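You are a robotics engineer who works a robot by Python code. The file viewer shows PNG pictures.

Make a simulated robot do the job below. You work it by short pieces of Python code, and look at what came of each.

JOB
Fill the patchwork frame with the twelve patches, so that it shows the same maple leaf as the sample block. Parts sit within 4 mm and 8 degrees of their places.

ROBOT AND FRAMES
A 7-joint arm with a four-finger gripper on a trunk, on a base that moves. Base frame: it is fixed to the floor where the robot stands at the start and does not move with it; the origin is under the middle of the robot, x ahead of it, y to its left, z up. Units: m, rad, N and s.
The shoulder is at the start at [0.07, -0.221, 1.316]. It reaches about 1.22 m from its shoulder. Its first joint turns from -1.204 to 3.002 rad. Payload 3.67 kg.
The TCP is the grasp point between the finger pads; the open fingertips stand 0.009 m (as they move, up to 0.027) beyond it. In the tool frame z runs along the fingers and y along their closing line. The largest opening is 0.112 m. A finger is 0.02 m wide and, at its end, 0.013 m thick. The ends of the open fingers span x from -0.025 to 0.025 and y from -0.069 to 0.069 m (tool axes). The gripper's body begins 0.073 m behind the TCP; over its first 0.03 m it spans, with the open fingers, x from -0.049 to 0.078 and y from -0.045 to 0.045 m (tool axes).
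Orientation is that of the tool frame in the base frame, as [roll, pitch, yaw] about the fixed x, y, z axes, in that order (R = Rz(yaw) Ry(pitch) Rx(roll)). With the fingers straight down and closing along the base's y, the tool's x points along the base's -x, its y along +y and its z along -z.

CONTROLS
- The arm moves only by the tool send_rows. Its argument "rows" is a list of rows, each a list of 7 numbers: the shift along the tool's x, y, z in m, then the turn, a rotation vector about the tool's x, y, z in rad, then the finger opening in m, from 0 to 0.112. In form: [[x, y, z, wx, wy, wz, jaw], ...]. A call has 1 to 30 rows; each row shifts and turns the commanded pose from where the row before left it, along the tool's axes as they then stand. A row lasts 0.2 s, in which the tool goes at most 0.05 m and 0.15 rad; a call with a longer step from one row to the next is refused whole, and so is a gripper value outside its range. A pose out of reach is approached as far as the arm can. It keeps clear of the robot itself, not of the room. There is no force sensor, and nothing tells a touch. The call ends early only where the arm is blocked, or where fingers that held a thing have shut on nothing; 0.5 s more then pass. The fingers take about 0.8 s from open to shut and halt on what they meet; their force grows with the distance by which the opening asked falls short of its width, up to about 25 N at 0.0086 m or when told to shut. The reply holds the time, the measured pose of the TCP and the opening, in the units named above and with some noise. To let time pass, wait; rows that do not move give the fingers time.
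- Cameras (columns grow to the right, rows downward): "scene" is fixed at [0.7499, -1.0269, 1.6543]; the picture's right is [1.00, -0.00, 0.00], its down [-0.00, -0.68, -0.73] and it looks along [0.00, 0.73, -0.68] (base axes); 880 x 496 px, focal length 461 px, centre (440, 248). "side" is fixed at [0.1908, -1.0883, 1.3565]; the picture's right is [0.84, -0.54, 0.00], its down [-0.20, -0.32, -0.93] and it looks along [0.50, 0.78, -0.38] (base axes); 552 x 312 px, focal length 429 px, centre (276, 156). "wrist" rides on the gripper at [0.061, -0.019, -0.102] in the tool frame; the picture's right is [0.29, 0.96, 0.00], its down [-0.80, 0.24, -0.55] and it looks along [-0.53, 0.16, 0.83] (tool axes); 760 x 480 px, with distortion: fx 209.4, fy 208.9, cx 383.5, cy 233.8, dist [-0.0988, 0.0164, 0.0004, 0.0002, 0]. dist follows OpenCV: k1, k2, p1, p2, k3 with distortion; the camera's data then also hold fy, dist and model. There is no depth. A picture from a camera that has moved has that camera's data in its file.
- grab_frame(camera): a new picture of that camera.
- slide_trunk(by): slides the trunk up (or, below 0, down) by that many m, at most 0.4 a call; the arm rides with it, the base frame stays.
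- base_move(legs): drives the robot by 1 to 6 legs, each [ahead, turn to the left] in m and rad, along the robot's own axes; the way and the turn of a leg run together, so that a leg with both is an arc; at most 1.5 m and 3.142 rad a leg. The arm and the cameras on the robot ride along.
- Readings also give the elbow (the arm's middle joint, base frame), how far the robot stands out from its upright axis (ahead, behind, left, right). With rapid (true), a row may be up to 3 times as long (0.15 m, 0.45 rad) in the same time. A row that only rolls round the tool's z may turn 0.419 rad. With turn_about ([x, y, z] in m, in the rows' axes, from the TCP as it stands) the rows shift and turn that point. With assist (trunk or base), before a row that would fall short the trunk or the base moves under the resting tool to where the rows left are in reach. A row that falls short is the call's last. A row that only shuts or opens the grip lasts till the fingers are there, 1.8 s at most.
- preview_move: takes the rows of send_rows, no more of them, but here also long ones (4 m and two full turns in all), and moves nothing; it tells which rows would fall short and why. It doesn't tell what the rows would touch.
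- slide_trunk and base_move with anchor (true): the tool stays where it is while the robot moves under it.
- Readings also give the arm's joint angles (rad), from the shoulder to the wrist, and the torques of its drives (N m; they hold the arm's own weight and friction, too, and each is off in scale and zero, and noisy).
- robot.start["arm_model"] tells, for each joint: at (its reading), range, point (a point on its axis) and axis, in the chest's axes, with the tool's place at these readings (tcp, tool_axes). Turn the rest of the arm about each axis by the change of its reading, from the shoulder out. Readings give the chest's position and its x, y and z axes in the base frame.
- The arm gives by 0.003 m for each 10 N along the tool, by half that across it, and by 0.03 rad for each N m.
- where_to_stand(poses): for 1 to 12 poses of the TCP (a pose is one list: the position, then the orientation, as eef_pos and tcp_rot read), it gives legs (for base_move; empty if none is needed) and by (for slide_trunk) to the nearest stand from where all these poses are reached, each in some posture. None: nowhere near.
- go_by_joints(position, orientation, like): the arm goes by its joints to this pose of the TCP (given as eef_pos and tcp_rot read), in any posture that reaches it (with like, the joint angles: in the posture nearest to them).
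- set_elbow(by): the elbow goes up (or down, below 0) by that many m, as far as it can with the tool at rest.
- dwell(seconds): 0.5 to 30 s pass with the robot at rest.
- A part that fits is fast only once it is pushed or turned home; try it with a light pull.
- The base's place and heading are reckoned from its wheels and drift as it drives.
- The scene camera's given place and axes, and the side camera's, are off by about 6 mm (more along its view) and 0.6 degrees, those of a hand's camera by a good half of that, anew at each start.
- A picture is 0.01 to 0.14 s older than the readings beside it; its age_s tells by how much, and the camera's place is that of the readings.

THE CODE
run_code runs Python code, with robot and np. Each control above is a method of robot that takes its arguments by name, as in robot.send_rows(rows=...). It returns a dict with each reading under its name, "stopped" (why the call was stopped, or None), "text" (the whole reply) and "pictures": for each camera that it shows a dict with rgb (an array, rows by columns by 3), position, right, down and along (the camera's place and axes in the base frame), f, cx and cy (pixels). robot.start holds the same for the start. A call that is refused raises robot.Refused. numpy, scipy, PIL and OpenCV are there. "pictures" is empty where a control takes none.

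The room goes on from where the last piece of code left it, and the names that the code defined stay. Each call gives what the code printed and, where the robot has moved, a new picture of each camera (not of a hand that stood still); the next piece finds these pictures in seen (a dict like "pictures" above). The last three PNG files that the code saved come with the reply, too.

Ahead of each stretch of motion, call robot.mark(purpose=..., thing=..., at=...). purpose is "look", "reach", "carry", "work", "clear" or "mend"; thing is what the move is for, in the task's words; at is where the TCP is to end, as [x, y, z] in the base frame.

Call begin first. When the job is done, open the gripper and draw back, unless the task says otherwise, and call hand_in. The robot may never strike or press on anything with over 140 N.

Request:
begin()

```text
The code runs in /workdir/runs/start0.
time_s: 0.0
eef_pos: [0.4616, -0.4726, 1.134]
tcp_rot: [3.141, -0.001, 3.14]
grip_width: 0.112
joint angles: [2.367, -0.286, -0.911, 2.32, -2.011, 0.845, 1.543]
joint torques: [32.24, -1.68, -13.2, -4.39, 0.19, 0.08, 0.04]
elbow: [0.4411, -0.1006, 1.662]
trunk travel left (down, up): [-0.764, 0.076]
robot x, y, heading: [-0.0032, -0.0003, 0.001]
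stands out: [0.544, 0.28, 0.3, 0.551]
chest position: [0.0004, -0.0006, 1.3157]
chest axes: [[1.0, 0.0, -0.0002], [0.0, 1.0, 0.0003], [0.0002, -0.0003, 1.0]]
at 0 s; pictures: scene, wrist, side
```

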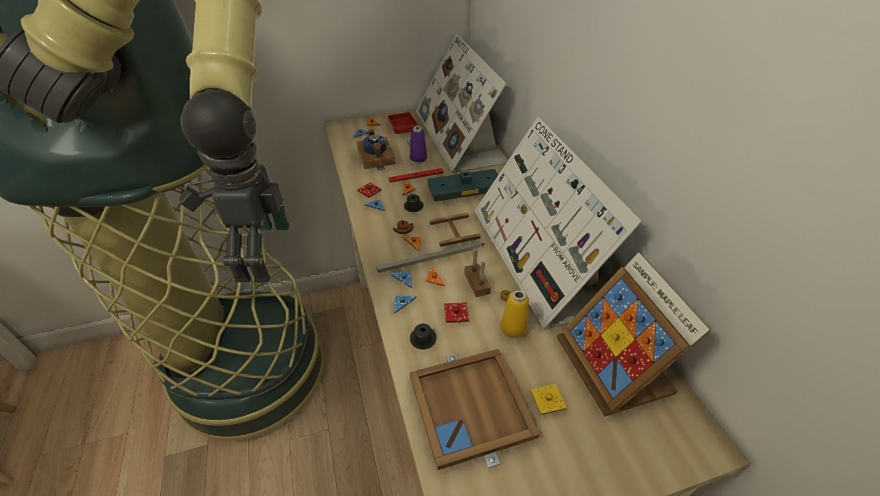

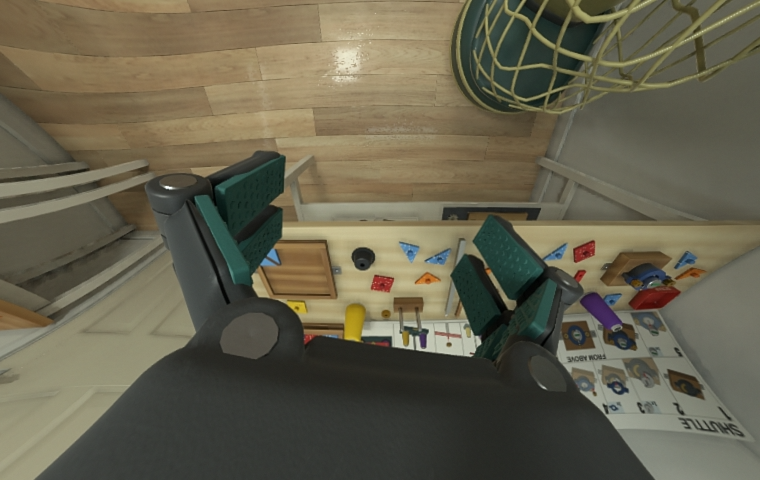

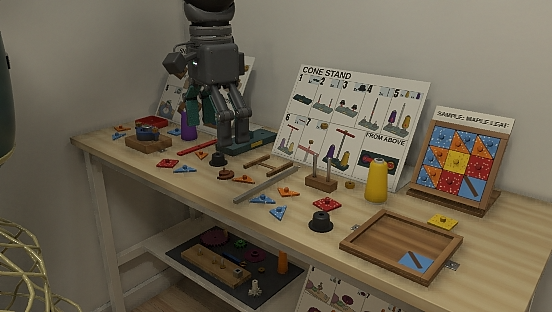

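```python
from PIL import Image
import cv2, os, json
print(os.getcwd())
s=robot.start
print(s.keys())
for k,v in s.items():
    if k not in('pictures',): print(k,v)
for k,p in s['pictures'].items():
    print(k,{a:(b if a!='rgb' else b.shape) for a,b in p.items()})
def crop(p,x0,y0,x1,y1,z,name):
    im=Image.fromarray(p['rgb'] if isinstance(p,dict) else p).crop((x0,y0,x1,y1))
    im=im.resize((int(im.width*z),int(im.height*z)),Image.BICUBIC); im.save(name)
P0=s['pictures']
crop(P0['scene'],540,240,720,420,6,'a.png')
crop(P0['scene'],320,100,520,270,6,'b.png')
crop(P0['scene'],360,240,600,480,5,'c.png')
```

```text
/workdir/runs/start0
dict_keys(['stopped', 'text', 'time_s', 'eef_pos', 'tcp_rot', 'grip_width', 'joint angles', 'joint torques', 'elbow', 'trunk travel left (down, up)', 'robot x, y, heading', 'stands out', 'chest position', 'chest axes', 'pictures', 'arm_model'])
stopped None
text time_s: 0.0
eef_pos: [0.4616, -0.4726, 1.134]
tcp_rot: [3.141, -0.001, 3.14]
grip_width: 0.112
joint angles: [2.367, -0.286, -0.911, 2.32, -2.011, 0.845, 1.543]
joint torques: [32.24, -1.68, -13.2, -4.39, 0.19, 0.08, 0.04]
elbow: [0.4411, -0.1006, 1.662]
trunk travel left (down, up): [-0.764, 0.076]
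robot x, y, heading: [-0.0032, -0.0003, 0.001]
stands out: [0.544, 0.28, 0.3, 0.551]
chest position: [0.0004, -0.0006, 1.3157]
chest axes: [[1.0, 0.0, -0.0002], [0.0, 1.0, 0.0003], [0.0002, -0.0003, 1.0]]
time_s 0.0
eef_pos [0.4616, -0.4726, 1.134]
tcp_rot [3.141, -0.001, 3.14]
grip_width 0.112
joint angles [2.367, -0.286, -0.911, 2.32, -2.011, 0.845, 1.543]
joint torques [32.24, -1.68, -13.2, -4.39, 0.19, 0.08, 0.04]
elbow [0.4411, -0.1006, 1.662]
trunk travel left (down, up) [-0.764, 0.076]
robot x, y, heading [-0.0032, -0.0003, 0.001]
stands out [0.544, 0.28, 0.3, 0.551]
chest position [0.0004, -0.0006, 1.3157]
chest axes [[1.0, 0.0, -0.0002], [0.0, 1.0, 0.0003], [0.0002, -0.0003, 1.0]]
arm_model {'at': [2.36649, -0.28693, -0.91124, 2.31989, -2.01097, 0.84439, 1.54322], 'range': [[-1.15192, 2.96706], [-0.40143, 2.56563], [-2.56563, 2.56563], [0.03491, 2.51327], [-2.86234, 2.86234], [-2.00713, 2.00713], [-3.00197, 3.00197]], 'point': [[0.0698, -0.1358, 0.0001], [0.0698, -0.2211, 0.0002], [0.1745, -0.1769, 0.107], [0.4405, -0.1015, 0.3466], [0.4699, -0.2277, 0.2564], [0.4628, -0.4718, 0.0399], [0.4628, -0.4719, -0.0151]], 'axis': [[0.0, -1.0, 0.0003], [0.7145, -0.0002, -0.6997], [0.6711, 0.2833, 0.6851], [0.4432, 0.5876, -0.677], [-0.0217, -0.748, -0.6634], [0.9996, -0.0289, -0.0001], [-0.0001, -0.0012, -1.0]], 'slides': [False, False, False, False, False, False, False], 'tcp': [0.4628, -0.4721, -0.1816], 'tool_axes': [[-1.0, 0.0013, 0.0001], [0.0013, 1.0, -0.0012], [-0.0001, -0.0012, -1.0]]}
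scene {'position': array([ 0.7499, -1.0269,  1.6543]), 'right': array([ 1.    , -0.0042,  0.    ]), 'down': array([-0.0029, -0.6834, -0.73  ]), 'along': array([ 0.0031,  0.73  , -0.6834]), 'f': 461.1, 'cx': 440.0, 'cy': 248.0, 'age_s': 0.034, 'rgb': (496, 880, 3)}
wrist {'position': array([ 0.4009, -0.4917,  1.2356]), 'right': array([-0.287 ,  0.958 , -0.0011]), 'down': array([0.7974, 0.2395, 0.5539]), 'along': array([ 0.5309,  0.1581, -0.8326]), 'f': 209.4, 'cx': 383.5, 'cy': 233.8, 'fy': 208.9, 'dist': array([-0.0988,  0.0164,  0.0004,  0.0002,  0.    ]), 'model': 'radial', 'age_s': 0.021, 'rgb': (480, 760, 3)}
side {'position': array([ 0.1908, -1.0883,  1.3565]), 'right': array([ 0.8422, -0.5392,  0.    ]), 'down': array([-0.2026, -0.3164, -0.9267]), 'along': array([ 0.4997,  0.7805, -0.3757]), 'f': 428.6, 'cx': 276.0, 'cy': 156.0, 'age_s': 0.022, 'rgb': (312, 552, 3)}
at 0 s; pictures: a.png, b.png, c.png
```

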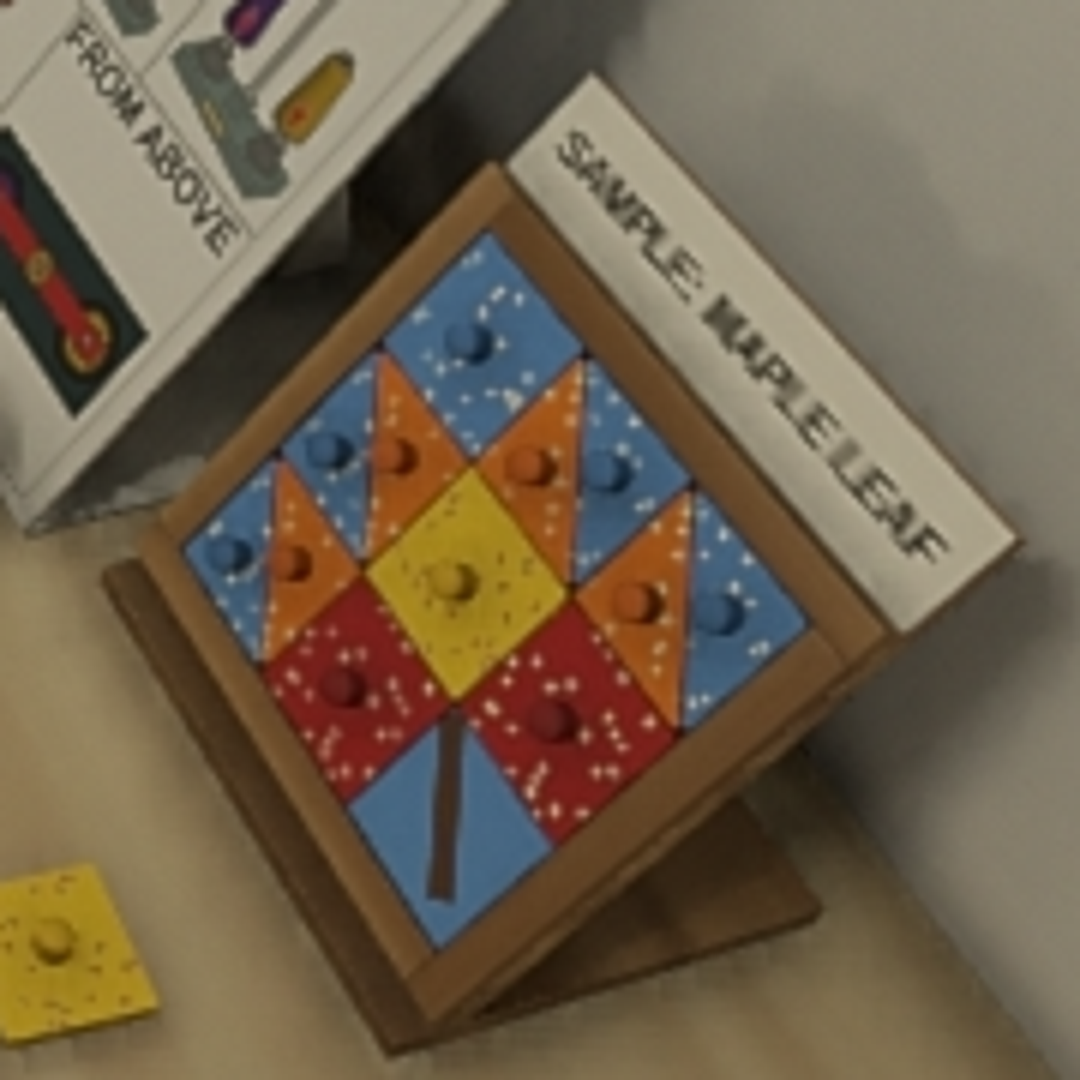

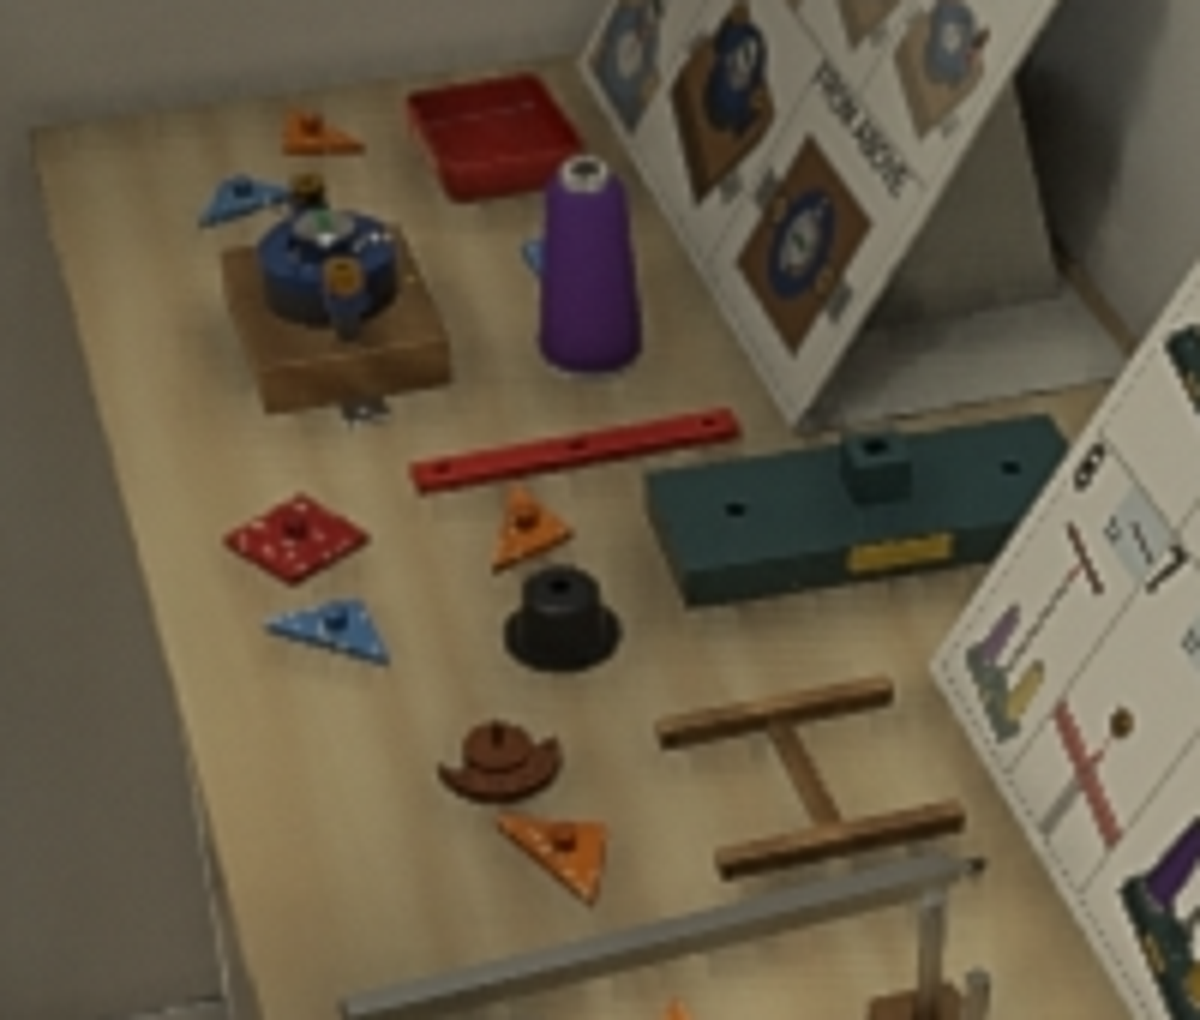

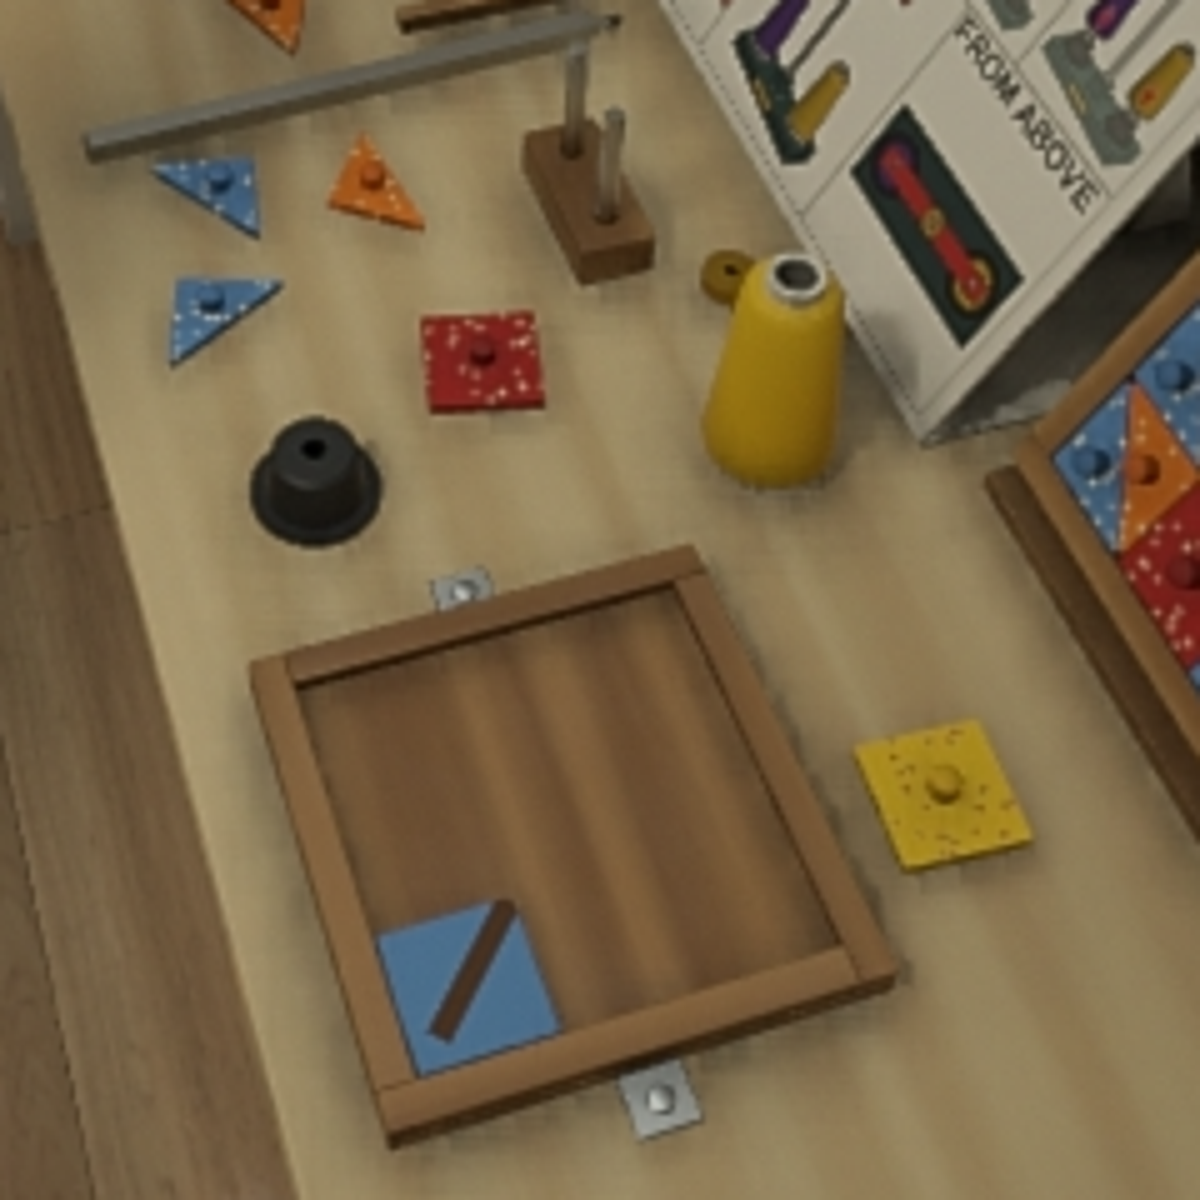

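```python
def grab(c,n=1):
    ps=[robot.grab_frame(camera=c)['pictures'][c] for i in range(n)]
    p=dict(ps[-1]); p['rgb']=np.mean([q['rgb'].astype(float) for q in ps],0).round().astype(np.uint8); return p
S0=grab('scene',6); D0=grab('side',6); W0=grab('wrist',6)
crop(D0,90,100,350,240,5,'a.png')
crop(D0,320,100,530,300,6,'b.png')
crop(W0,240,200,740,360,3,'c.png')
print(W0['position'],W0['right'],W0['along'])
```

```text
[ 0.4009 -0.4917  1.2356] [-0.287   0.958  -0.0011] [ 0.5309  0.1581 -0.8326]
at 0 s; pictures: a.png, b.png, c.png
```

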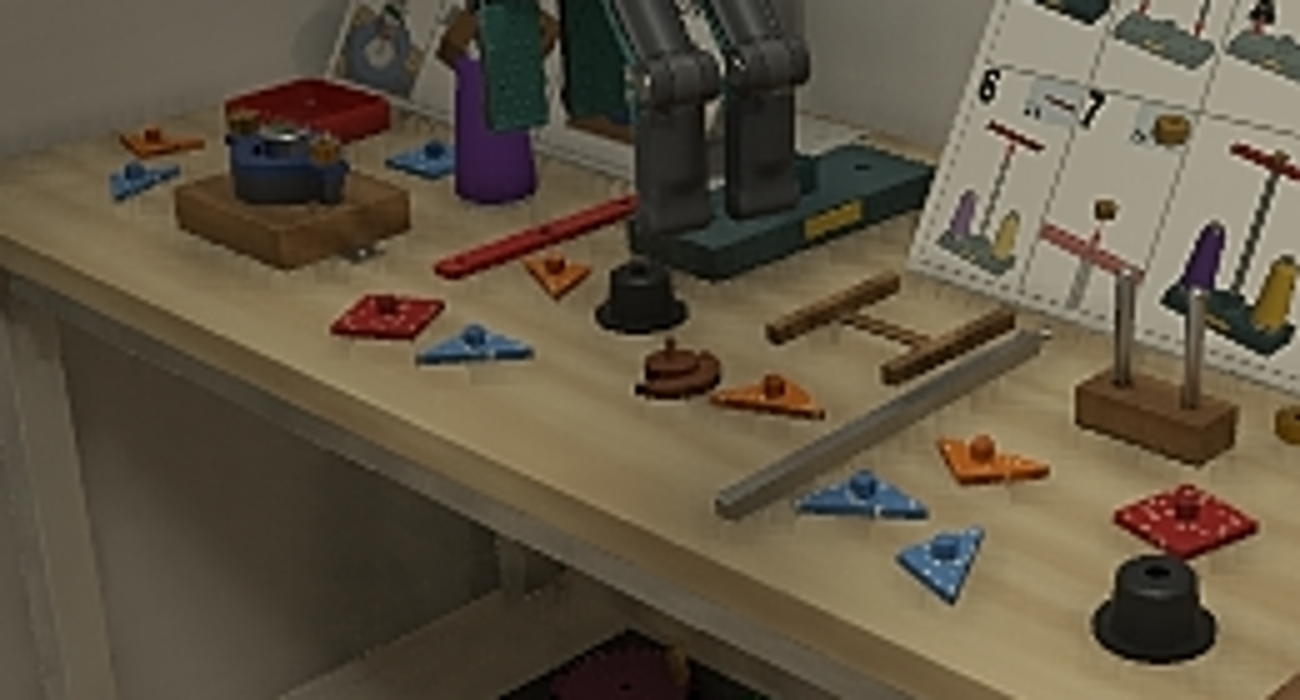

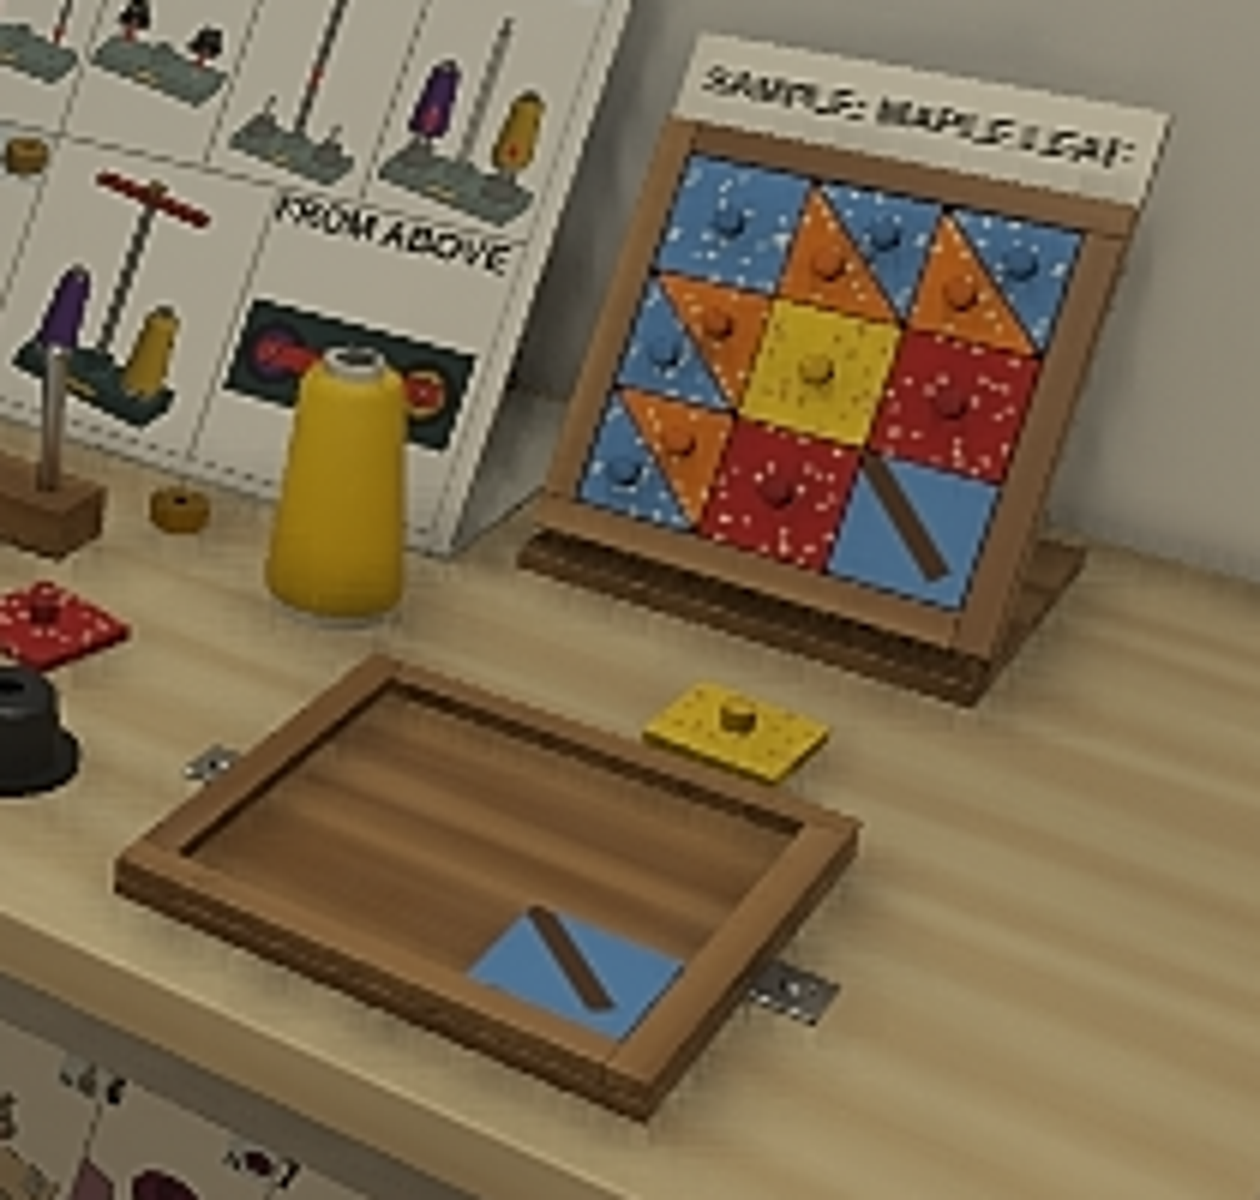

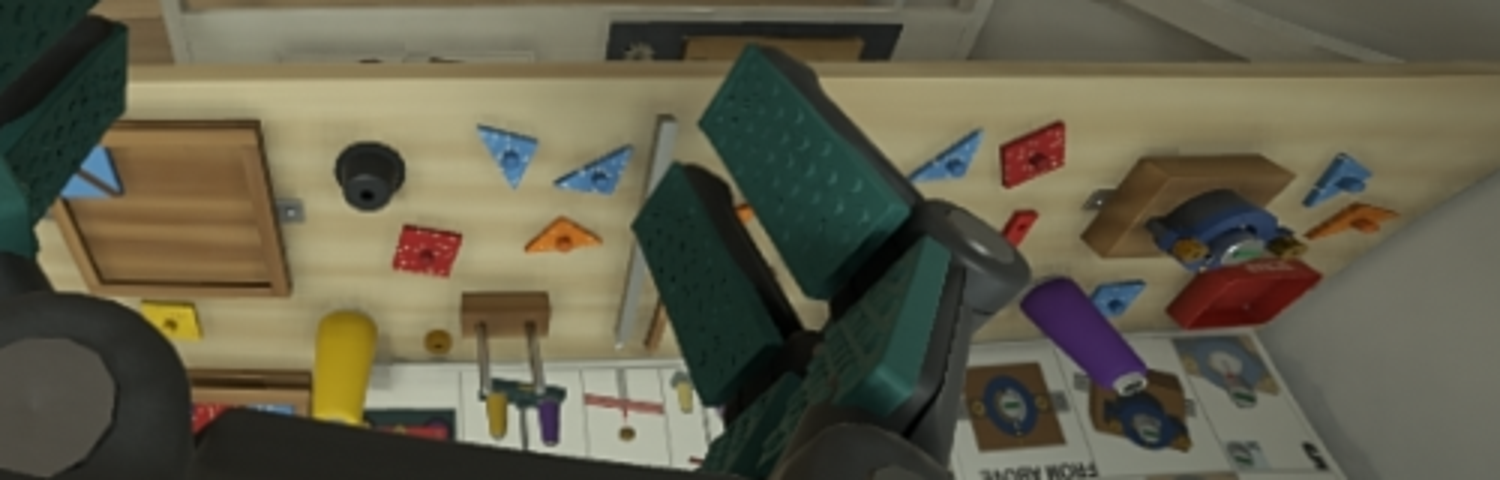

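```python
from scipy.spatial.transform import Rotation as Rot
from scipy.optimize import least_squares
np.set_printoptions(precision=4,suppress=True,linewidth=150)
def camR(p):
    M=np.array([p['right'],p['down'],p['along']]).T
    U,_,Vt=np.linalg.svd(M); return U@Vt
def proj(p,X):
    X=np.atleast_2d(X); c=(X-p['position'])@camR(p)
    x=c[:,0]/c[:,2]; y=c[:,1]/c[:,2]
    if 'dist' in p:
        k1,k2,p1,p2,k3=p['dist']; r2=x*x+y*y; k=1+k1*r2+k2*r2*r2+k3*r2**3
        x,y=x*k+2*p1*x*y+p2*(r2+2*x*x), y*k+p1*(r2+2*y*y)+2*p2*x*y
    return np.c_[p['f']*x+p['cx'],p.get('fy',p['f'])*y+p['cy']]
def ray(p,uv):
    uv=np.atleast_2d(np.array(uv,float))
    xd=(uv[:,0]-p['cx'])/p['f']; yd=(uv[:,1]-p['cy'])/p.get('fy',p['f']); x,y=xd.copy(),yd.copy()
    if 'dist' in p:
        k1,k2,p1,p2,k3=p['dist']
        for i in range(60):
            r2=x*x+y*y; k=1+k1*r2+k2*r2*r2+k3*r2**3
            x,y=(xd-2*p1*x*y-p2*(r2+2*x*x))/k,(yd-p1*(r2+2*y*y)-2*p2*x*y)/k
    d=np.c_[x,y,np.ones(len(x))]@camR(p).T
    return d/np.linalg.norm(d,axis=1)[:,None]
def onz(p,uv,z):
    d=ray(p,uv); return p['position']+d*((z-p['position'][2])/d[:,2])[:,None]
def tri(obs):
    A=np.zeros((3,3)); b=np.zeros(3)
    for p,uv in obs:
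        d=ray(p,uv)[0]; M=np.eye(3)-np.outer(d,d); A+=M; b+=M@p['position']
    X=np.linalg.solve(A,b); return X,[ (proj(p,X)[0]-uv).round(1) for p,uv in obs]
sc=lambda x,y:(360+x/5,240+y/5); sb=lambda x,y:(320+x/6,100+y/6); da=lambda x,y:(90+x/5,100+y/5); db=lambda x,y:(320+x/6,100+y/6); wc=lambda x,y:(240+x/3,200+y/3)
pts={'A':[(S0,sc(250,662)),(D0,db(115,860)),(W0,wc(257,127))],
'B':[(S0,sc(693,545)),(D0,db(380,652)),(W0,wc(289,296))],
'C':[(S0,sc(895,975)),(D0,db(860,822))],
'D':[(S0,sc(388,1135)),(D0,db(648,1087))],
'Yk':[(S0,sc(945,778)),(D0,db(738,710)),(W0,wc(170,325))],
'R1k':[(S0,sc(483,347)),(D0,da(1188,494)),(W0,wc(426,259))],
'B1k':[(S0,sc(211,295)),(D0,da(945,541)),(W0,wc(511,161))],
'B2k':[(S0,sc(219,175)),(D0,da(864,479)),(W0,wc(601,179))],
'O1k':[(S0,sc(372,173)),(D0,da(982,442)),(W0,wc(564,241))],
'O2k':[(S0,sb(564,835)),(D0,da(774,380))],
'B3k':[(S0,sb(336,614)),(D0,da(475,331)),(W0,wc(957,168))],
'R2k':[(S0,sb(295,523)),(D0,da(388,300)),(W0,wc(1040,160))],
'O3k':[(S0,sb(526,514)),(D0,da(555,262))],
'B4k':[(S0,sb(241,183)),(D0,da(136,167)),(W0,wc(1352,183))],
'O4k':[(S0,sb(311,121)),(D0,da(153,132)),(W0,wc(1368,221))],
'BSk':[(D0,da(434,147)),(W0,wc(1120,303))],
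'purple':[(S0,sb(584,170)),(W0,wc(1130,383))],
'yellowcone':[(S0,sc(797,272)),(D0,db(354,357))],
}
for k,o in pts.items(): print(k,*tri(o))
```

```text
A [ 0.6942 -0.5375  0.8671] [array([ 0.3, -0.6]), array([-0.3,  0.5]), array([-0.4,  0. ])]
B [ 0.8716 -0.4852  0.8694] [array([ 0.5, -0.9]), array([-0.3,  0.2]), array([-0.5, -0.4])]
C [ 0.9229 -0.6626  0.87  ] [array([-0.5, -1.3]), array([1. , 0.7])]
D [ 0.7467 -0.7165  0.8702] [array([-0.3, -1.1]), array([0.9, 0.7])]
Yk [ 0.9546 -0.5876  0.8677] [array([-0.1, -0.8]), array([0.4, 0.4]), array([-0.1, -0.1])]
R1k [ 0.7894 -0.3819  0.8706] [array([ 0.3, -1.3]), array([-0.5,  1. ]), array([-0.8,  0.2])]
B1k [ 0.6694 -0.3508  0.8681] [array([ 0.5, -0.9]), array([-0.7,  0.3]), array([-0.9, -0.2])]
B2k [ 0.6687 -0.2768  0.8677] [array([ 0.3, -0.7]), array([-1.1,  0.6]), array([-1.1,  0.4])]
O1k [ 0.7402 -0.2759  0.8677] [array([ 0.1, -0.7]), array([-0.7,  0.8]), array([-0.8,  0.6])]
O2k [ 0.6874 -0.1569  0.8713] [array([-0.1, -0.2]), array([0.1, 0.1])]
B3k [0.5757 0.0021 0.8689] [array([ 0. , -0.7]), array([-1.2, -0.1]), array([-2. ,  0.1])]
R2k [0.5486 0.0723 0.8694] [array([-0.1, -0.4]), array([-1.3, -0. ]), array([-2.1,  0.7])]
O3k [0.6607 0.0777 0.8683] [array([0.1, 0.2]), array([-0.2, -0.2])]
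B4k [0.4822 0.3973 0.8715] [array([-0.4,  0. ]), array([-1.3, -0.3]), array([-3.3,  0.8])]
O4k [0.5129 0.4767 0.8689] [array([-0.5, -0.2]), array([-1.4, -0.1]), array([-3.7,  1. ])]
BSk [0.6787 0.3511 0.8632] [array([-1.6, -0.2]), array([-2.1,  0.7])]
purple [0.6854 0.249  0.9625] [array([-0.3, -0.8]), array([-1.2, -0.5])]
yellowcone [ 0.9096 -0.4233  0.963 ] [array([-0.1, -0.1]), array([0.1, 0.1])]
at 0 s; pictures: none, as the robot has not moved
```

```python
from PIL import ImageDraw
def topview(p,xc,yc,w,h,res,z,name=None,grid=0.05,off=0.5):
    # picture: up = +x, left = +y
    W,H=int(w/res),int(h/res)
    jj,ii=np.meshgrid(np.arange(W)+.5,np.arange(H)+.5)
    X=np.c_[(xc+h/2-ii*res).ravel(),(yc+w/2-jj*res).ravel(),np.full(W*H,z)]
    uv=proj(p,X)-off
    c=(X-p['position'])@camR(p); bad=(c[:,2]<=0.01)|(np.hypot(c[:,0],c[:,1])/np.maximum(c[:,2],1e-6)>2.6); uv[bad]=-10
    im=cv2.remap(p['rgb'],uv[:,0].reshape(H,W).astype(np.float32),uv[:,1].reshape(H,W).astype(np.float32),cv2.INTER_CUBIC)
    I=Image.fromarray(im)
    if grid:
        d=ImageDraw.Draw(I,'RGBA')
        for x in np.arange(np.ceil((xc-h/2)/grid)*grid,xc+h/2,grid):
            i=(xc+h/2-x)/res; d.line([(0,i),(W,i)],fill=(255,255,255,60)); d.text((2,i),'%.3f'%x,fill=(255,255,255))
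        for y in np.arange(np.ceil((yc-w/2)/grid)*grid,yc+w/2,grid):
            j=(yc+w/2-y)/res; d.line([(j,0),(j,H)],fill=(255,255,255,60)); d.text((j+2,2),'%.3f'%y,fill=(255,255,255))
    if name: I.save(name)
    return I
topview(S0,0.75,-0.1,1.5,0.8,0.001,0.859,'a.png')
print(robot.where_to_stand(poses=[[0.95,-0.59,0.87,np.pi,0,np.pi],[0.51,0.477,0.87,np.pi,0,np.pi],[0.68,0.35,0.87,np.pi,0,np.pi],[0.88,-0.63,0.87,np.pi,0,np.pi]]))
for q in [[0.95,-0.59],[0.51,0.477],[0.68,0.35],[0.88,-0.63]]:
    print(q,robot.where_to_stand(poses=[q+[0.87,np.pi,0,np.pi]])['text'])
crop(W0,120,120,640,420,3,'b.png')
crop(D0,140,0,280,170,7,'c.png')
```

```text
{'stopped': None, 'text': 'legs: [[0.15, 0.0], [0.0, 0.524]]\nby: 0.0', 'legs': [[0.15, 0.0], [0.0, 0.524]], 'by': 0.0, 'pictures': {}}
[0.95, -0.59] legs: [[0.0, -0.785], [0.2121, 0.0], [0.0, 0.785]]
by: 0.0
[0.51, 0.477] legs: [[0.0, 0.262]]
by: 0.0
[0.68, 0.35] legs: [[0.0, 0.785], [0.1061, 0.0], [0.0, -0.785]]
by: 0.0
[0.88, -0.63] legs: [[0.0, -0.464], [0.1677, 0.0], [0.0, 0.464]]
by: 0.0
at 0 s; pictures: scene, wrist, side, a.png, b.png, c.png
```

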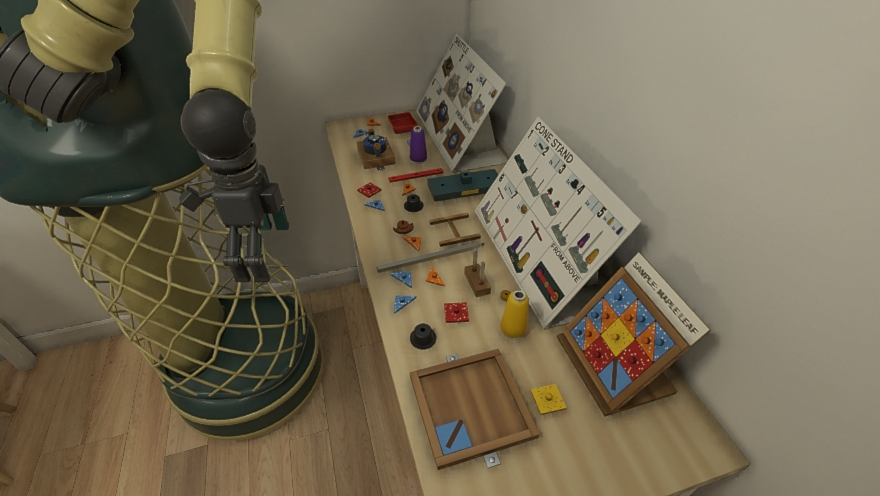

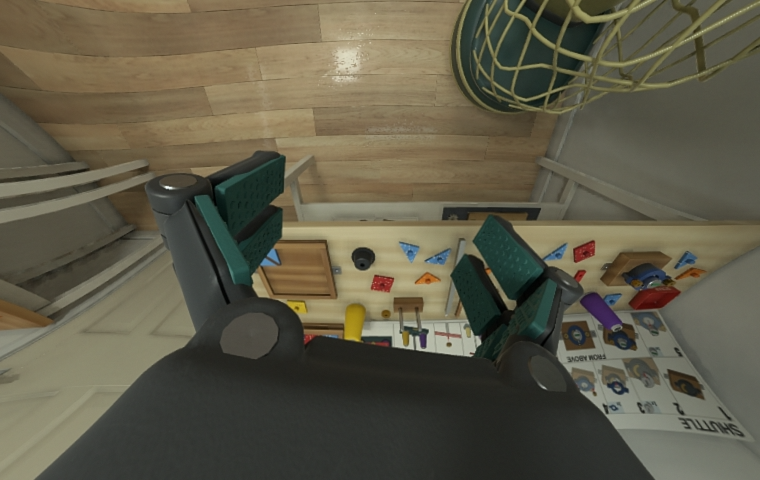

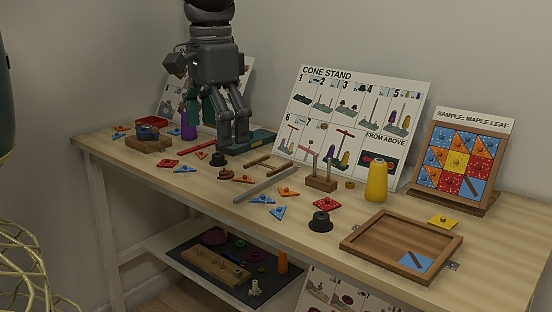

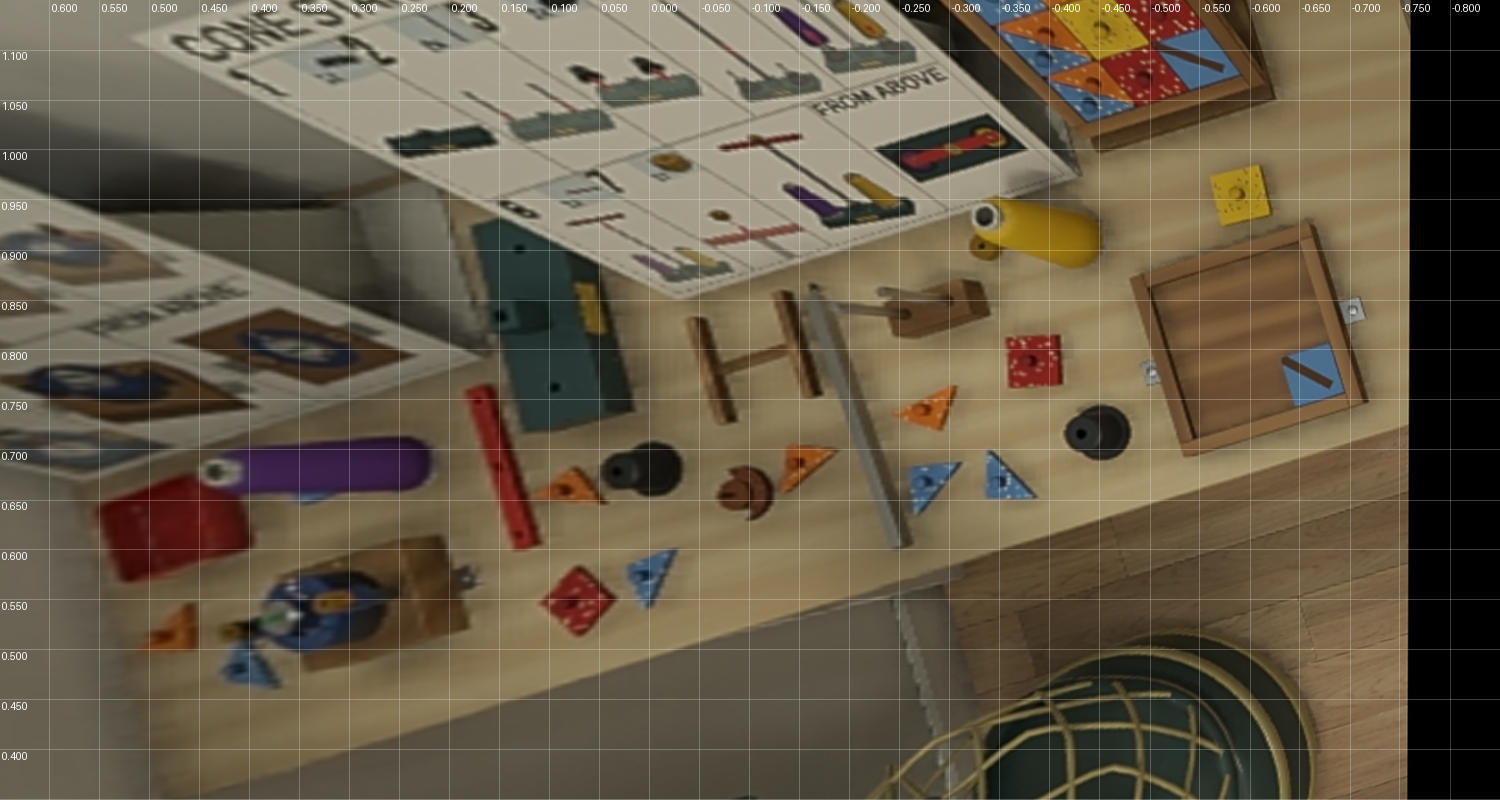

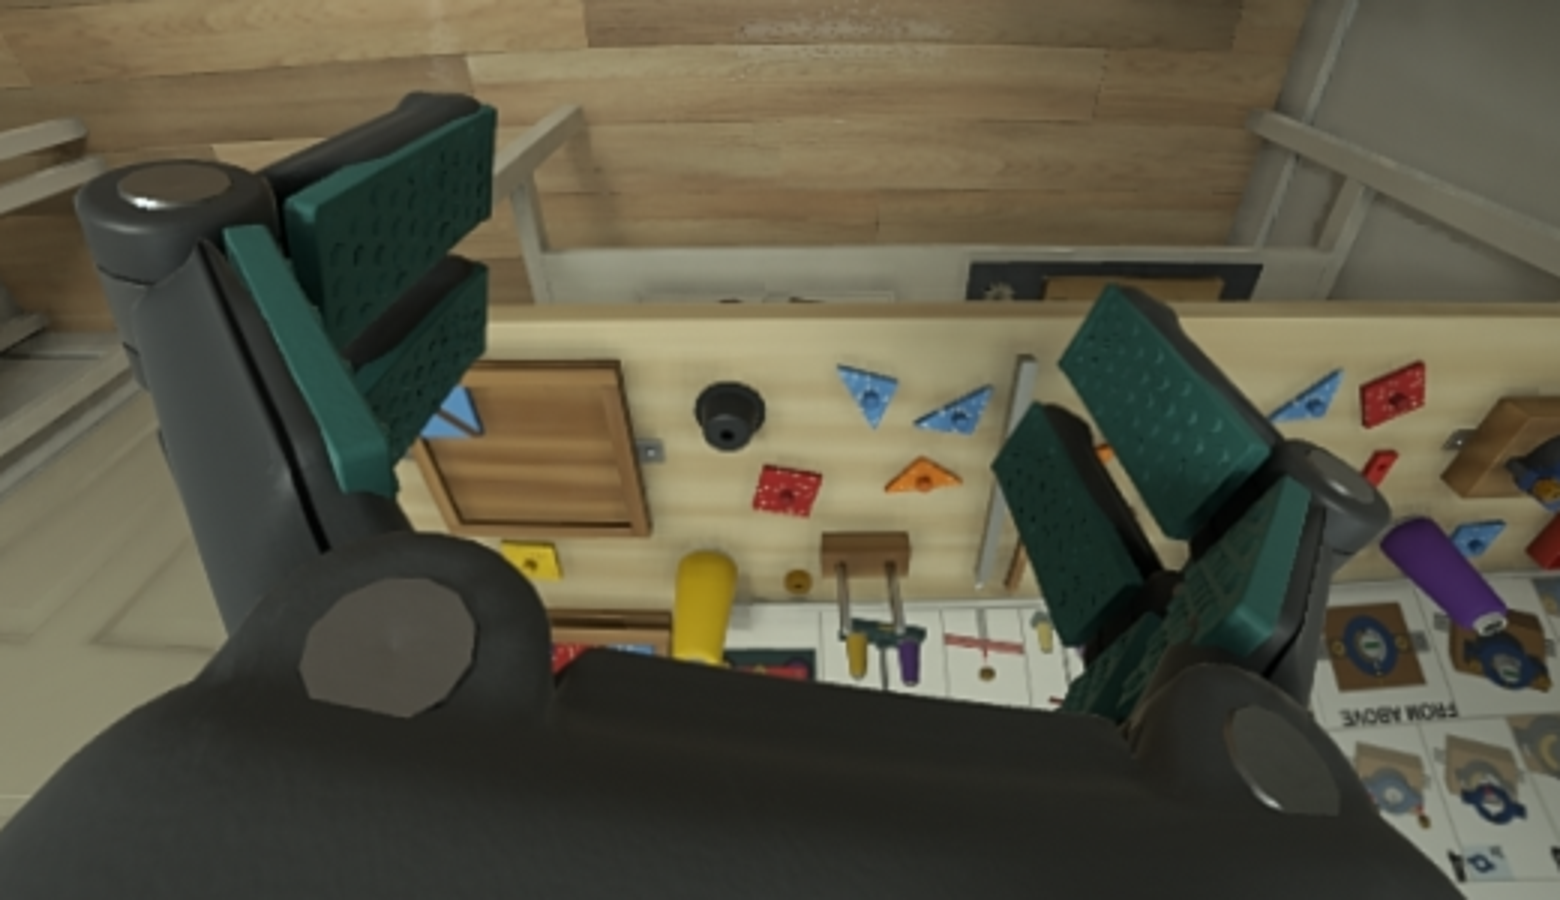

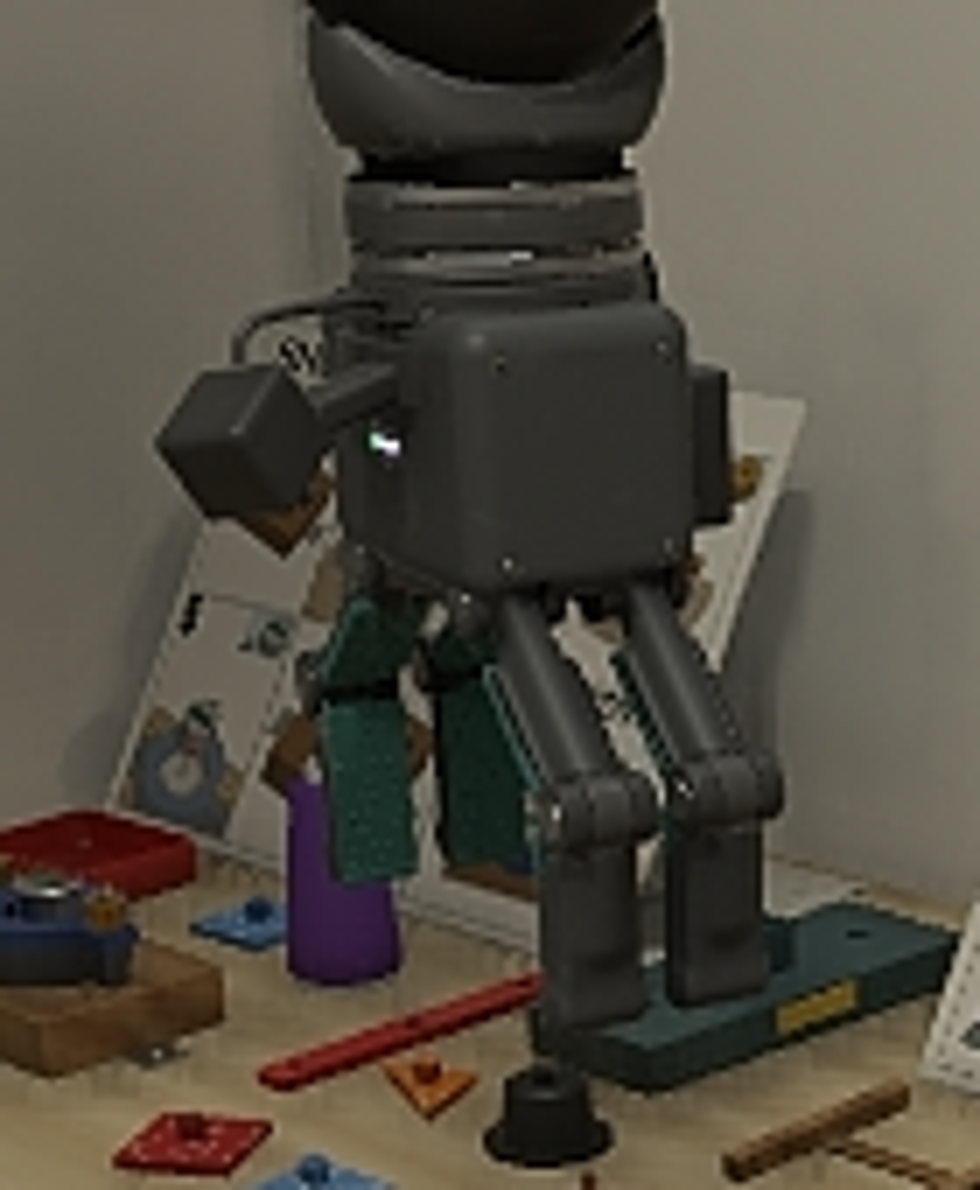

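```python
def Rof(r): return Rot.from_euler('xyz',r['tcp_rot']).as_matrix()
R0=Rof(s); p0=np.array(s['eef_pos'])
camT_p=R0.T@(W0['position']-p0); camT_R=R0.T@camR(W0)
print(camT_p,camT_R.T)
WT=dict(W0); WT['position']=camT_p; WT['right'],WT['down'],WT['along']=camT_R.T
def on_axis(p,uv,ax,val):
    d=ray(p,uv); return p['position']+d*((val-p['position'][ax])/d[:,ax])[:,None]
f=lambda x,y:(120+x/3,120+y/3)
print(on_axis(WT,[f(1110,286),f(1060,360),f(1033,405),f(993,465),f(1270,450),f(1180,540)],1,0.056))
print(on_axis(WT,[f(496,110),f(492,215),f(487,267),f(486,350),f(312,218)],1,-0.056))
print('baseboard',onz(S0,[(355,283),(280,295),(40,343)],0))
print('table corners',onz(S0,[(325.5,121.5),(415,110),(420,480),(749,464)],0.855))
print('base rim',onz(S0,[(322,365),(300,412),(240,439),(310,330)],0.02))
print('base rim W',onz(W0,[(452,50),(470,100),(510,113),(460,10)],0.05))
print('wall W',onz(W0,[(535,190),(560,125)],0.0))
print('table leg W',onz(W0,[(313,158),(541,160)],0.0))
print('shuttle board',tri([(S0,(456,34)),(D0,(190,47))]),onz(S0,[(453,171),(416,111)],0.857))
print('cone board',tri([(S0,(540,117)),(D0,(294,65))]),tri([(S0,(641,219)),(D0,(431,82))]))
print('sample',tri([(S0,(638.5,252)),(D0,db(700,35))]),tri([(S0,(710,330)),(D0,db(1172,115))]))
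print('pins',tri([(S0,sc(577,48)),(D0,da(1127,272))]),tri([(S0,sc(615,113)),(D0,da(1197,290))]))
print('shuttle',tri([(S0,sb(308,182)),(D0,da(240,113))]),tri([(S0,sb(343,268)),(D0,da(325,145))]))
print('black',tri([(S0,sb(561,585)),(D0,da(643,268))]),tri([(S0,sc(314,448)),(D0,da(1157,571))]))
print('brown',tri([(S0,sb(497,724)),(D0,da(670,341))]))
print('bar',tri([(S0,sb(347,998)),(D0,da(722,497))]))
print('tray',tri([(S0,sb(407,94)),(D0,da(226,104))]),tri([(S0,sb(533,75)),(D0,da(315,80))]))
```

```text
[ 0.0608 -0.0191 -0.1016] [[ 0.2885  0.9575  0.0019]
 [-0.7964  0.2411 -0.5546]
 [-0.5315  0.1584  0.8321]]
[[ 0.0244  0.056   0.0027]
 [ 0.0055  0.056   0.0035]
 [-0.0065  0.056   0.0028]
 [-0.0255  0.056   0.0028]
 [ 0.0268  0.056  -0.0455]
 [ 0.0077  0.056  -0.045 ]]
[[ 0.027  -0.056  -0.0053]
 [ 0.0087 -0.056  -0.0044]
 [-0.0008 -0.056  -0.0056]
 [-0.0199 -0.056  -0.0047]
 [ 0.0278 -0.056  -0.0494]]
baseboard [[ 0.3436  0.4932  0.    ]
 [-0.0015  0.4178  0.    ]
 [-0.9662  0.1494  0.    ]]
table corners [[ 0.3455  0.4927  0.855 ]
 [ 0.6635  0.5801  0.855 ]
 [ 0.7181 -0.733   0.855 ]
 [ 1.2736 -0.7096  0.855 ]]
base rim [[ 0.2729  0.0223  0.02  ]
 [ 0.2273 -0.1808  0.02  ]
 [ 0.034  -0.2829  0.02  ]
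 [ 0.1885  0.1983  0.02  ]]
base rim W [[ 0.1056 -0.2574  0.05  ]
 [ 0.2663 -0.0849  0.05  ]
 [ 0.2488  0.1434  0.05  ]
 [-0.0386 -0.2844  0.05  ]]
wall W [[0.5735 0.592  0.    ]
 [0.1912 0.486  0.    ]]
table leg W [[ 0.7974 -0.8033  0.    ]
 [ 0.397   0.5031  0.    ]]
shuttle board (array([0.813 , 0.5071, 1.1374]), [array([1.7, 3.9]), array([-2. , -2.9])]) [[0.795  0.1715 0.857 ]
 [0.6677 0.5681 0.857 ]]
cone board (array([1.0062, 0.0657, 1.0992]), [array([-1.5, -3. ]), array([1.7, 2. ])]) (array([ 1.1192, -0.3795,  1.1182]), [array([0.2, 0.4]), array([-0.2, -0.2])])
sample (array([ 1.1239, -0.404 ,  1.0594]), [array([0., 0.]), array([-0., -0.])]) (array([ 1.1801, -0.5821,  1.0595]), [array([-0.4, -0.8]), array([0.5, 0.3])])
pins (array([ 0.8329, -0.2739,  0.9431]), [array([0.1, 0.3]), array([-0.2, -0.2])]) (array([ 0.8467, -0.3148,  0.9436]), [array([0., 0.]), array([-0., -0.])])
shuttle (array([0.5372, 0.2991, 0.9261]), [array([-0. , -0.1]), array([0., 0.])]) (array([0.5647, 0.2111, 0.9248]), [array([0.2, 0.4]), array([-0.3, -0.3])])
black (array([ 0.6817, -0.006 ,  0.888 ]), [array([0.1, 0.3]), array([-0.2, -0.2])]) (array([ 0.717 , -0.4509,  0.8863]), [array([-0. , -0.1]), array([0.1, 0.1])])
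brown (array([ 0.6563, -0.0934,  0.8787]), [array([0. , 0.1]), array([-0.1, -0.1])])
bar (array([ 0.605 , -0.2517,  0.8674]), [array([0.2, 0.5]), array([-0.4, -0.4])])
tray (array([0.5727, 0.4838, 0.8796]), [array([0.3, 0.5]), array([-0.4, -0.4])]) (array([0.6463, 0.5032, 0.8815]), [array([0.3, 0.6]), array([-0.4, -0.5])])
at 0 s; pictures: none, as the robot has not moved
```

```python
AM=s['arm_model']
def Rz(a): return Rot.from_euler('z',a).as_matrix()
def Rdown(psi):  # tool x points along angle psi, fingers down
    c,s_=np.cos(psi),np.sin(psi); return np.array([[c,s_,0],[s_,-c,0],[0,0,-1.]])
def fk(q):
    R=np.eye(3); t=np.zeros(3); P=[]
    for i in range(7):
        a=np.array(AM['axis'][i]); a/=np.linalg.norm(a); pt=np.array(AM['point'][i])
        P.append(R@pt+t)
        Ri=Rot.from_rotvec(a*(q[i]-AM['at'][i])).as_matrix()
        t=R@(pt-Ri@pt)+t; R=R@Ri
    return R@np.array(AM['tcp'])+t,R@np.array(AM['tool_axes']).T,np.array(P)
rad=np.radians; deg=np.degrees
T=[(0.955,-0.588,60),(0.513,0.477,20),(0.68,0.35,150),(0.88,-0.63,-29),(0.745,-0.56,-185),(0.482,0.397,-50),(0.549,0.072,-90),(0.66,0.078,-170),(0.669,-0.35,-45)]
for d,h in [(0.08,0.45),(0.1,0.52),(0.12,0.52),(0.13,0.45),(0.14,0.52)]:
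    b=np.array([d*np.sin(h)/h,d*(1-np.cos(h))/h,0])
    poses=[list(Rz(-h)@(np.array([x,y,0.885])-b))+[np.pi,0,float(rad(a)-h)] for x,y,a in T]
    poses=[[float(v) for v in p] for p in poses]
    print(d,h,b,robot.where_to_stand(poses=poses)['text'].replace('\n',' '),'shoulder',b+Rz(h)@[0.07,-0.221,0])
print(robot.preview_move(rows=[[-0.3,0.1,0.2,0,0,-1.0,0.04]]))
```

```text
0.08 0.45 [0.0773 0.0177 0.    ] legs: [[0.0, -1.571], [0.075, 0.0], [0.0, 1.571]] by: 0.0 shoulder [ 0.2365 -0.1509  0.    ]
0.1 0.52 [0.0956 0.0254 0.    ] legs: [[0.0, -1.571], [0.075, 0.0], [0.0, 1.571]] by: 0.0 shoulder [ 0.2661 -0.1316  0.    ]
0.12 0.52 [0.1147 0.0305 0.    ] legs: [[0.0, -1.571], [0.075, 0.0], [0.0, 1.571]] by: 0.0 shoulder [ 0.2852 -0.1265  0.    ]
0.13 0.45 [0.1257 0.0288 0.    ] legs: [] by: 0.0 shoulder [ 0.2848 -0.1398  0.    ]
0.14 0.52 [0.1338 0.0356 0.    ] legs: [[0.0, -1.571], [0.075, 0.0], [0.0, 1.571]] by: 0.0 shoulder [ 0.3043 -0.1214  0.    ]
{'stopped': None, 'text': 'every row is in reach', 'every row is in reach': '', 'pictures': {}}
at 0 s; pictures: scene, wrist, side
```

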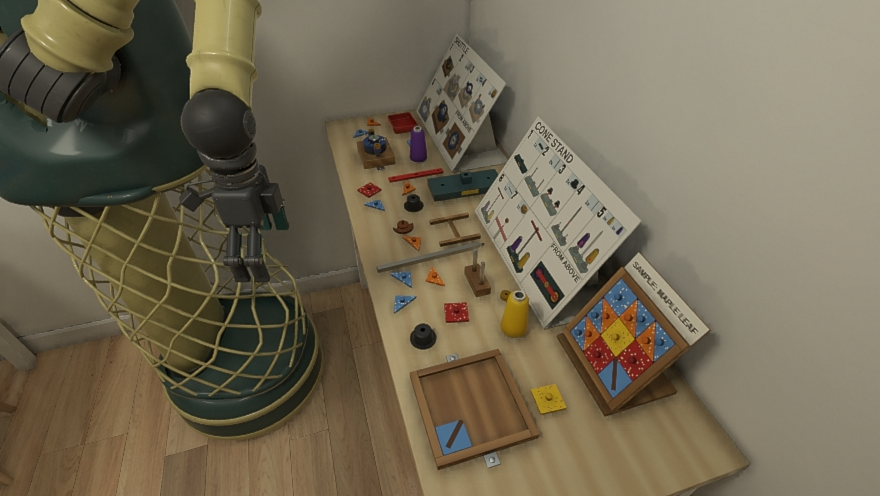

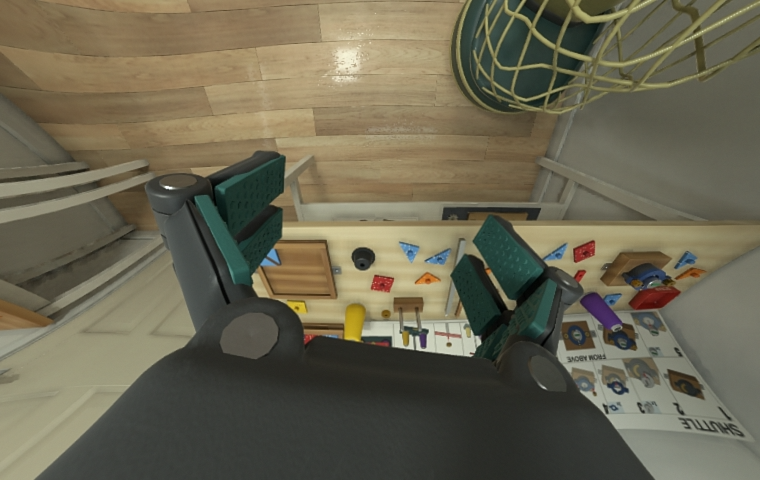

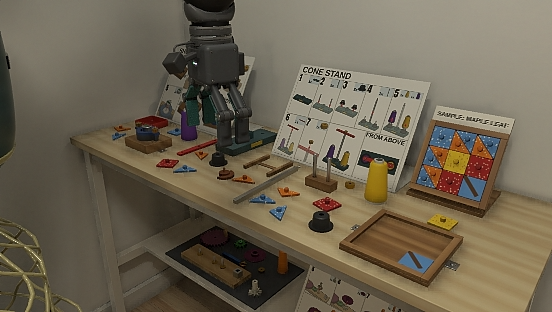

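```python
for d,h in [(0.12,0.35),(0.12,0.4),(0.13,0.4),(0.13,0.3)]:
    b=np.array([d*np.sin(h)/h,d*(1-np.cos(h))/h,0])
    poses=[[float(v) for v in list(Rz(-h)@(np.array([x,y,0.885])-b))+[np.pi,0,float(rad(a)-h)]] for x,y,a in T]
    print(d,h,b,robot.where_to_stand(poses=poses)['text'].replace('\n',' '))
crop(S0,400,335,580,480,8,'a.png')
crop(D0,330,195,480,295,10,'b.png')
crop(S0,380,260,480,330,14,'c.png')
```

```text
0.12 0.35 [0.1176 0.0208 0.    ] legs: [] by: 0.0
0.12 0.4 [0.1168 0.0237 0.    ] legs: [] by: 0.0
0.13 0.4 [0.1266 0.0257 0.    ] legs: [] by: 0.0
0.13 0.3 [0.1281 0.0194 0.    ] legs: [] by: -0.1
at 0 s; pictures: scene, wrist, side, a.png, b.png, c.png
```

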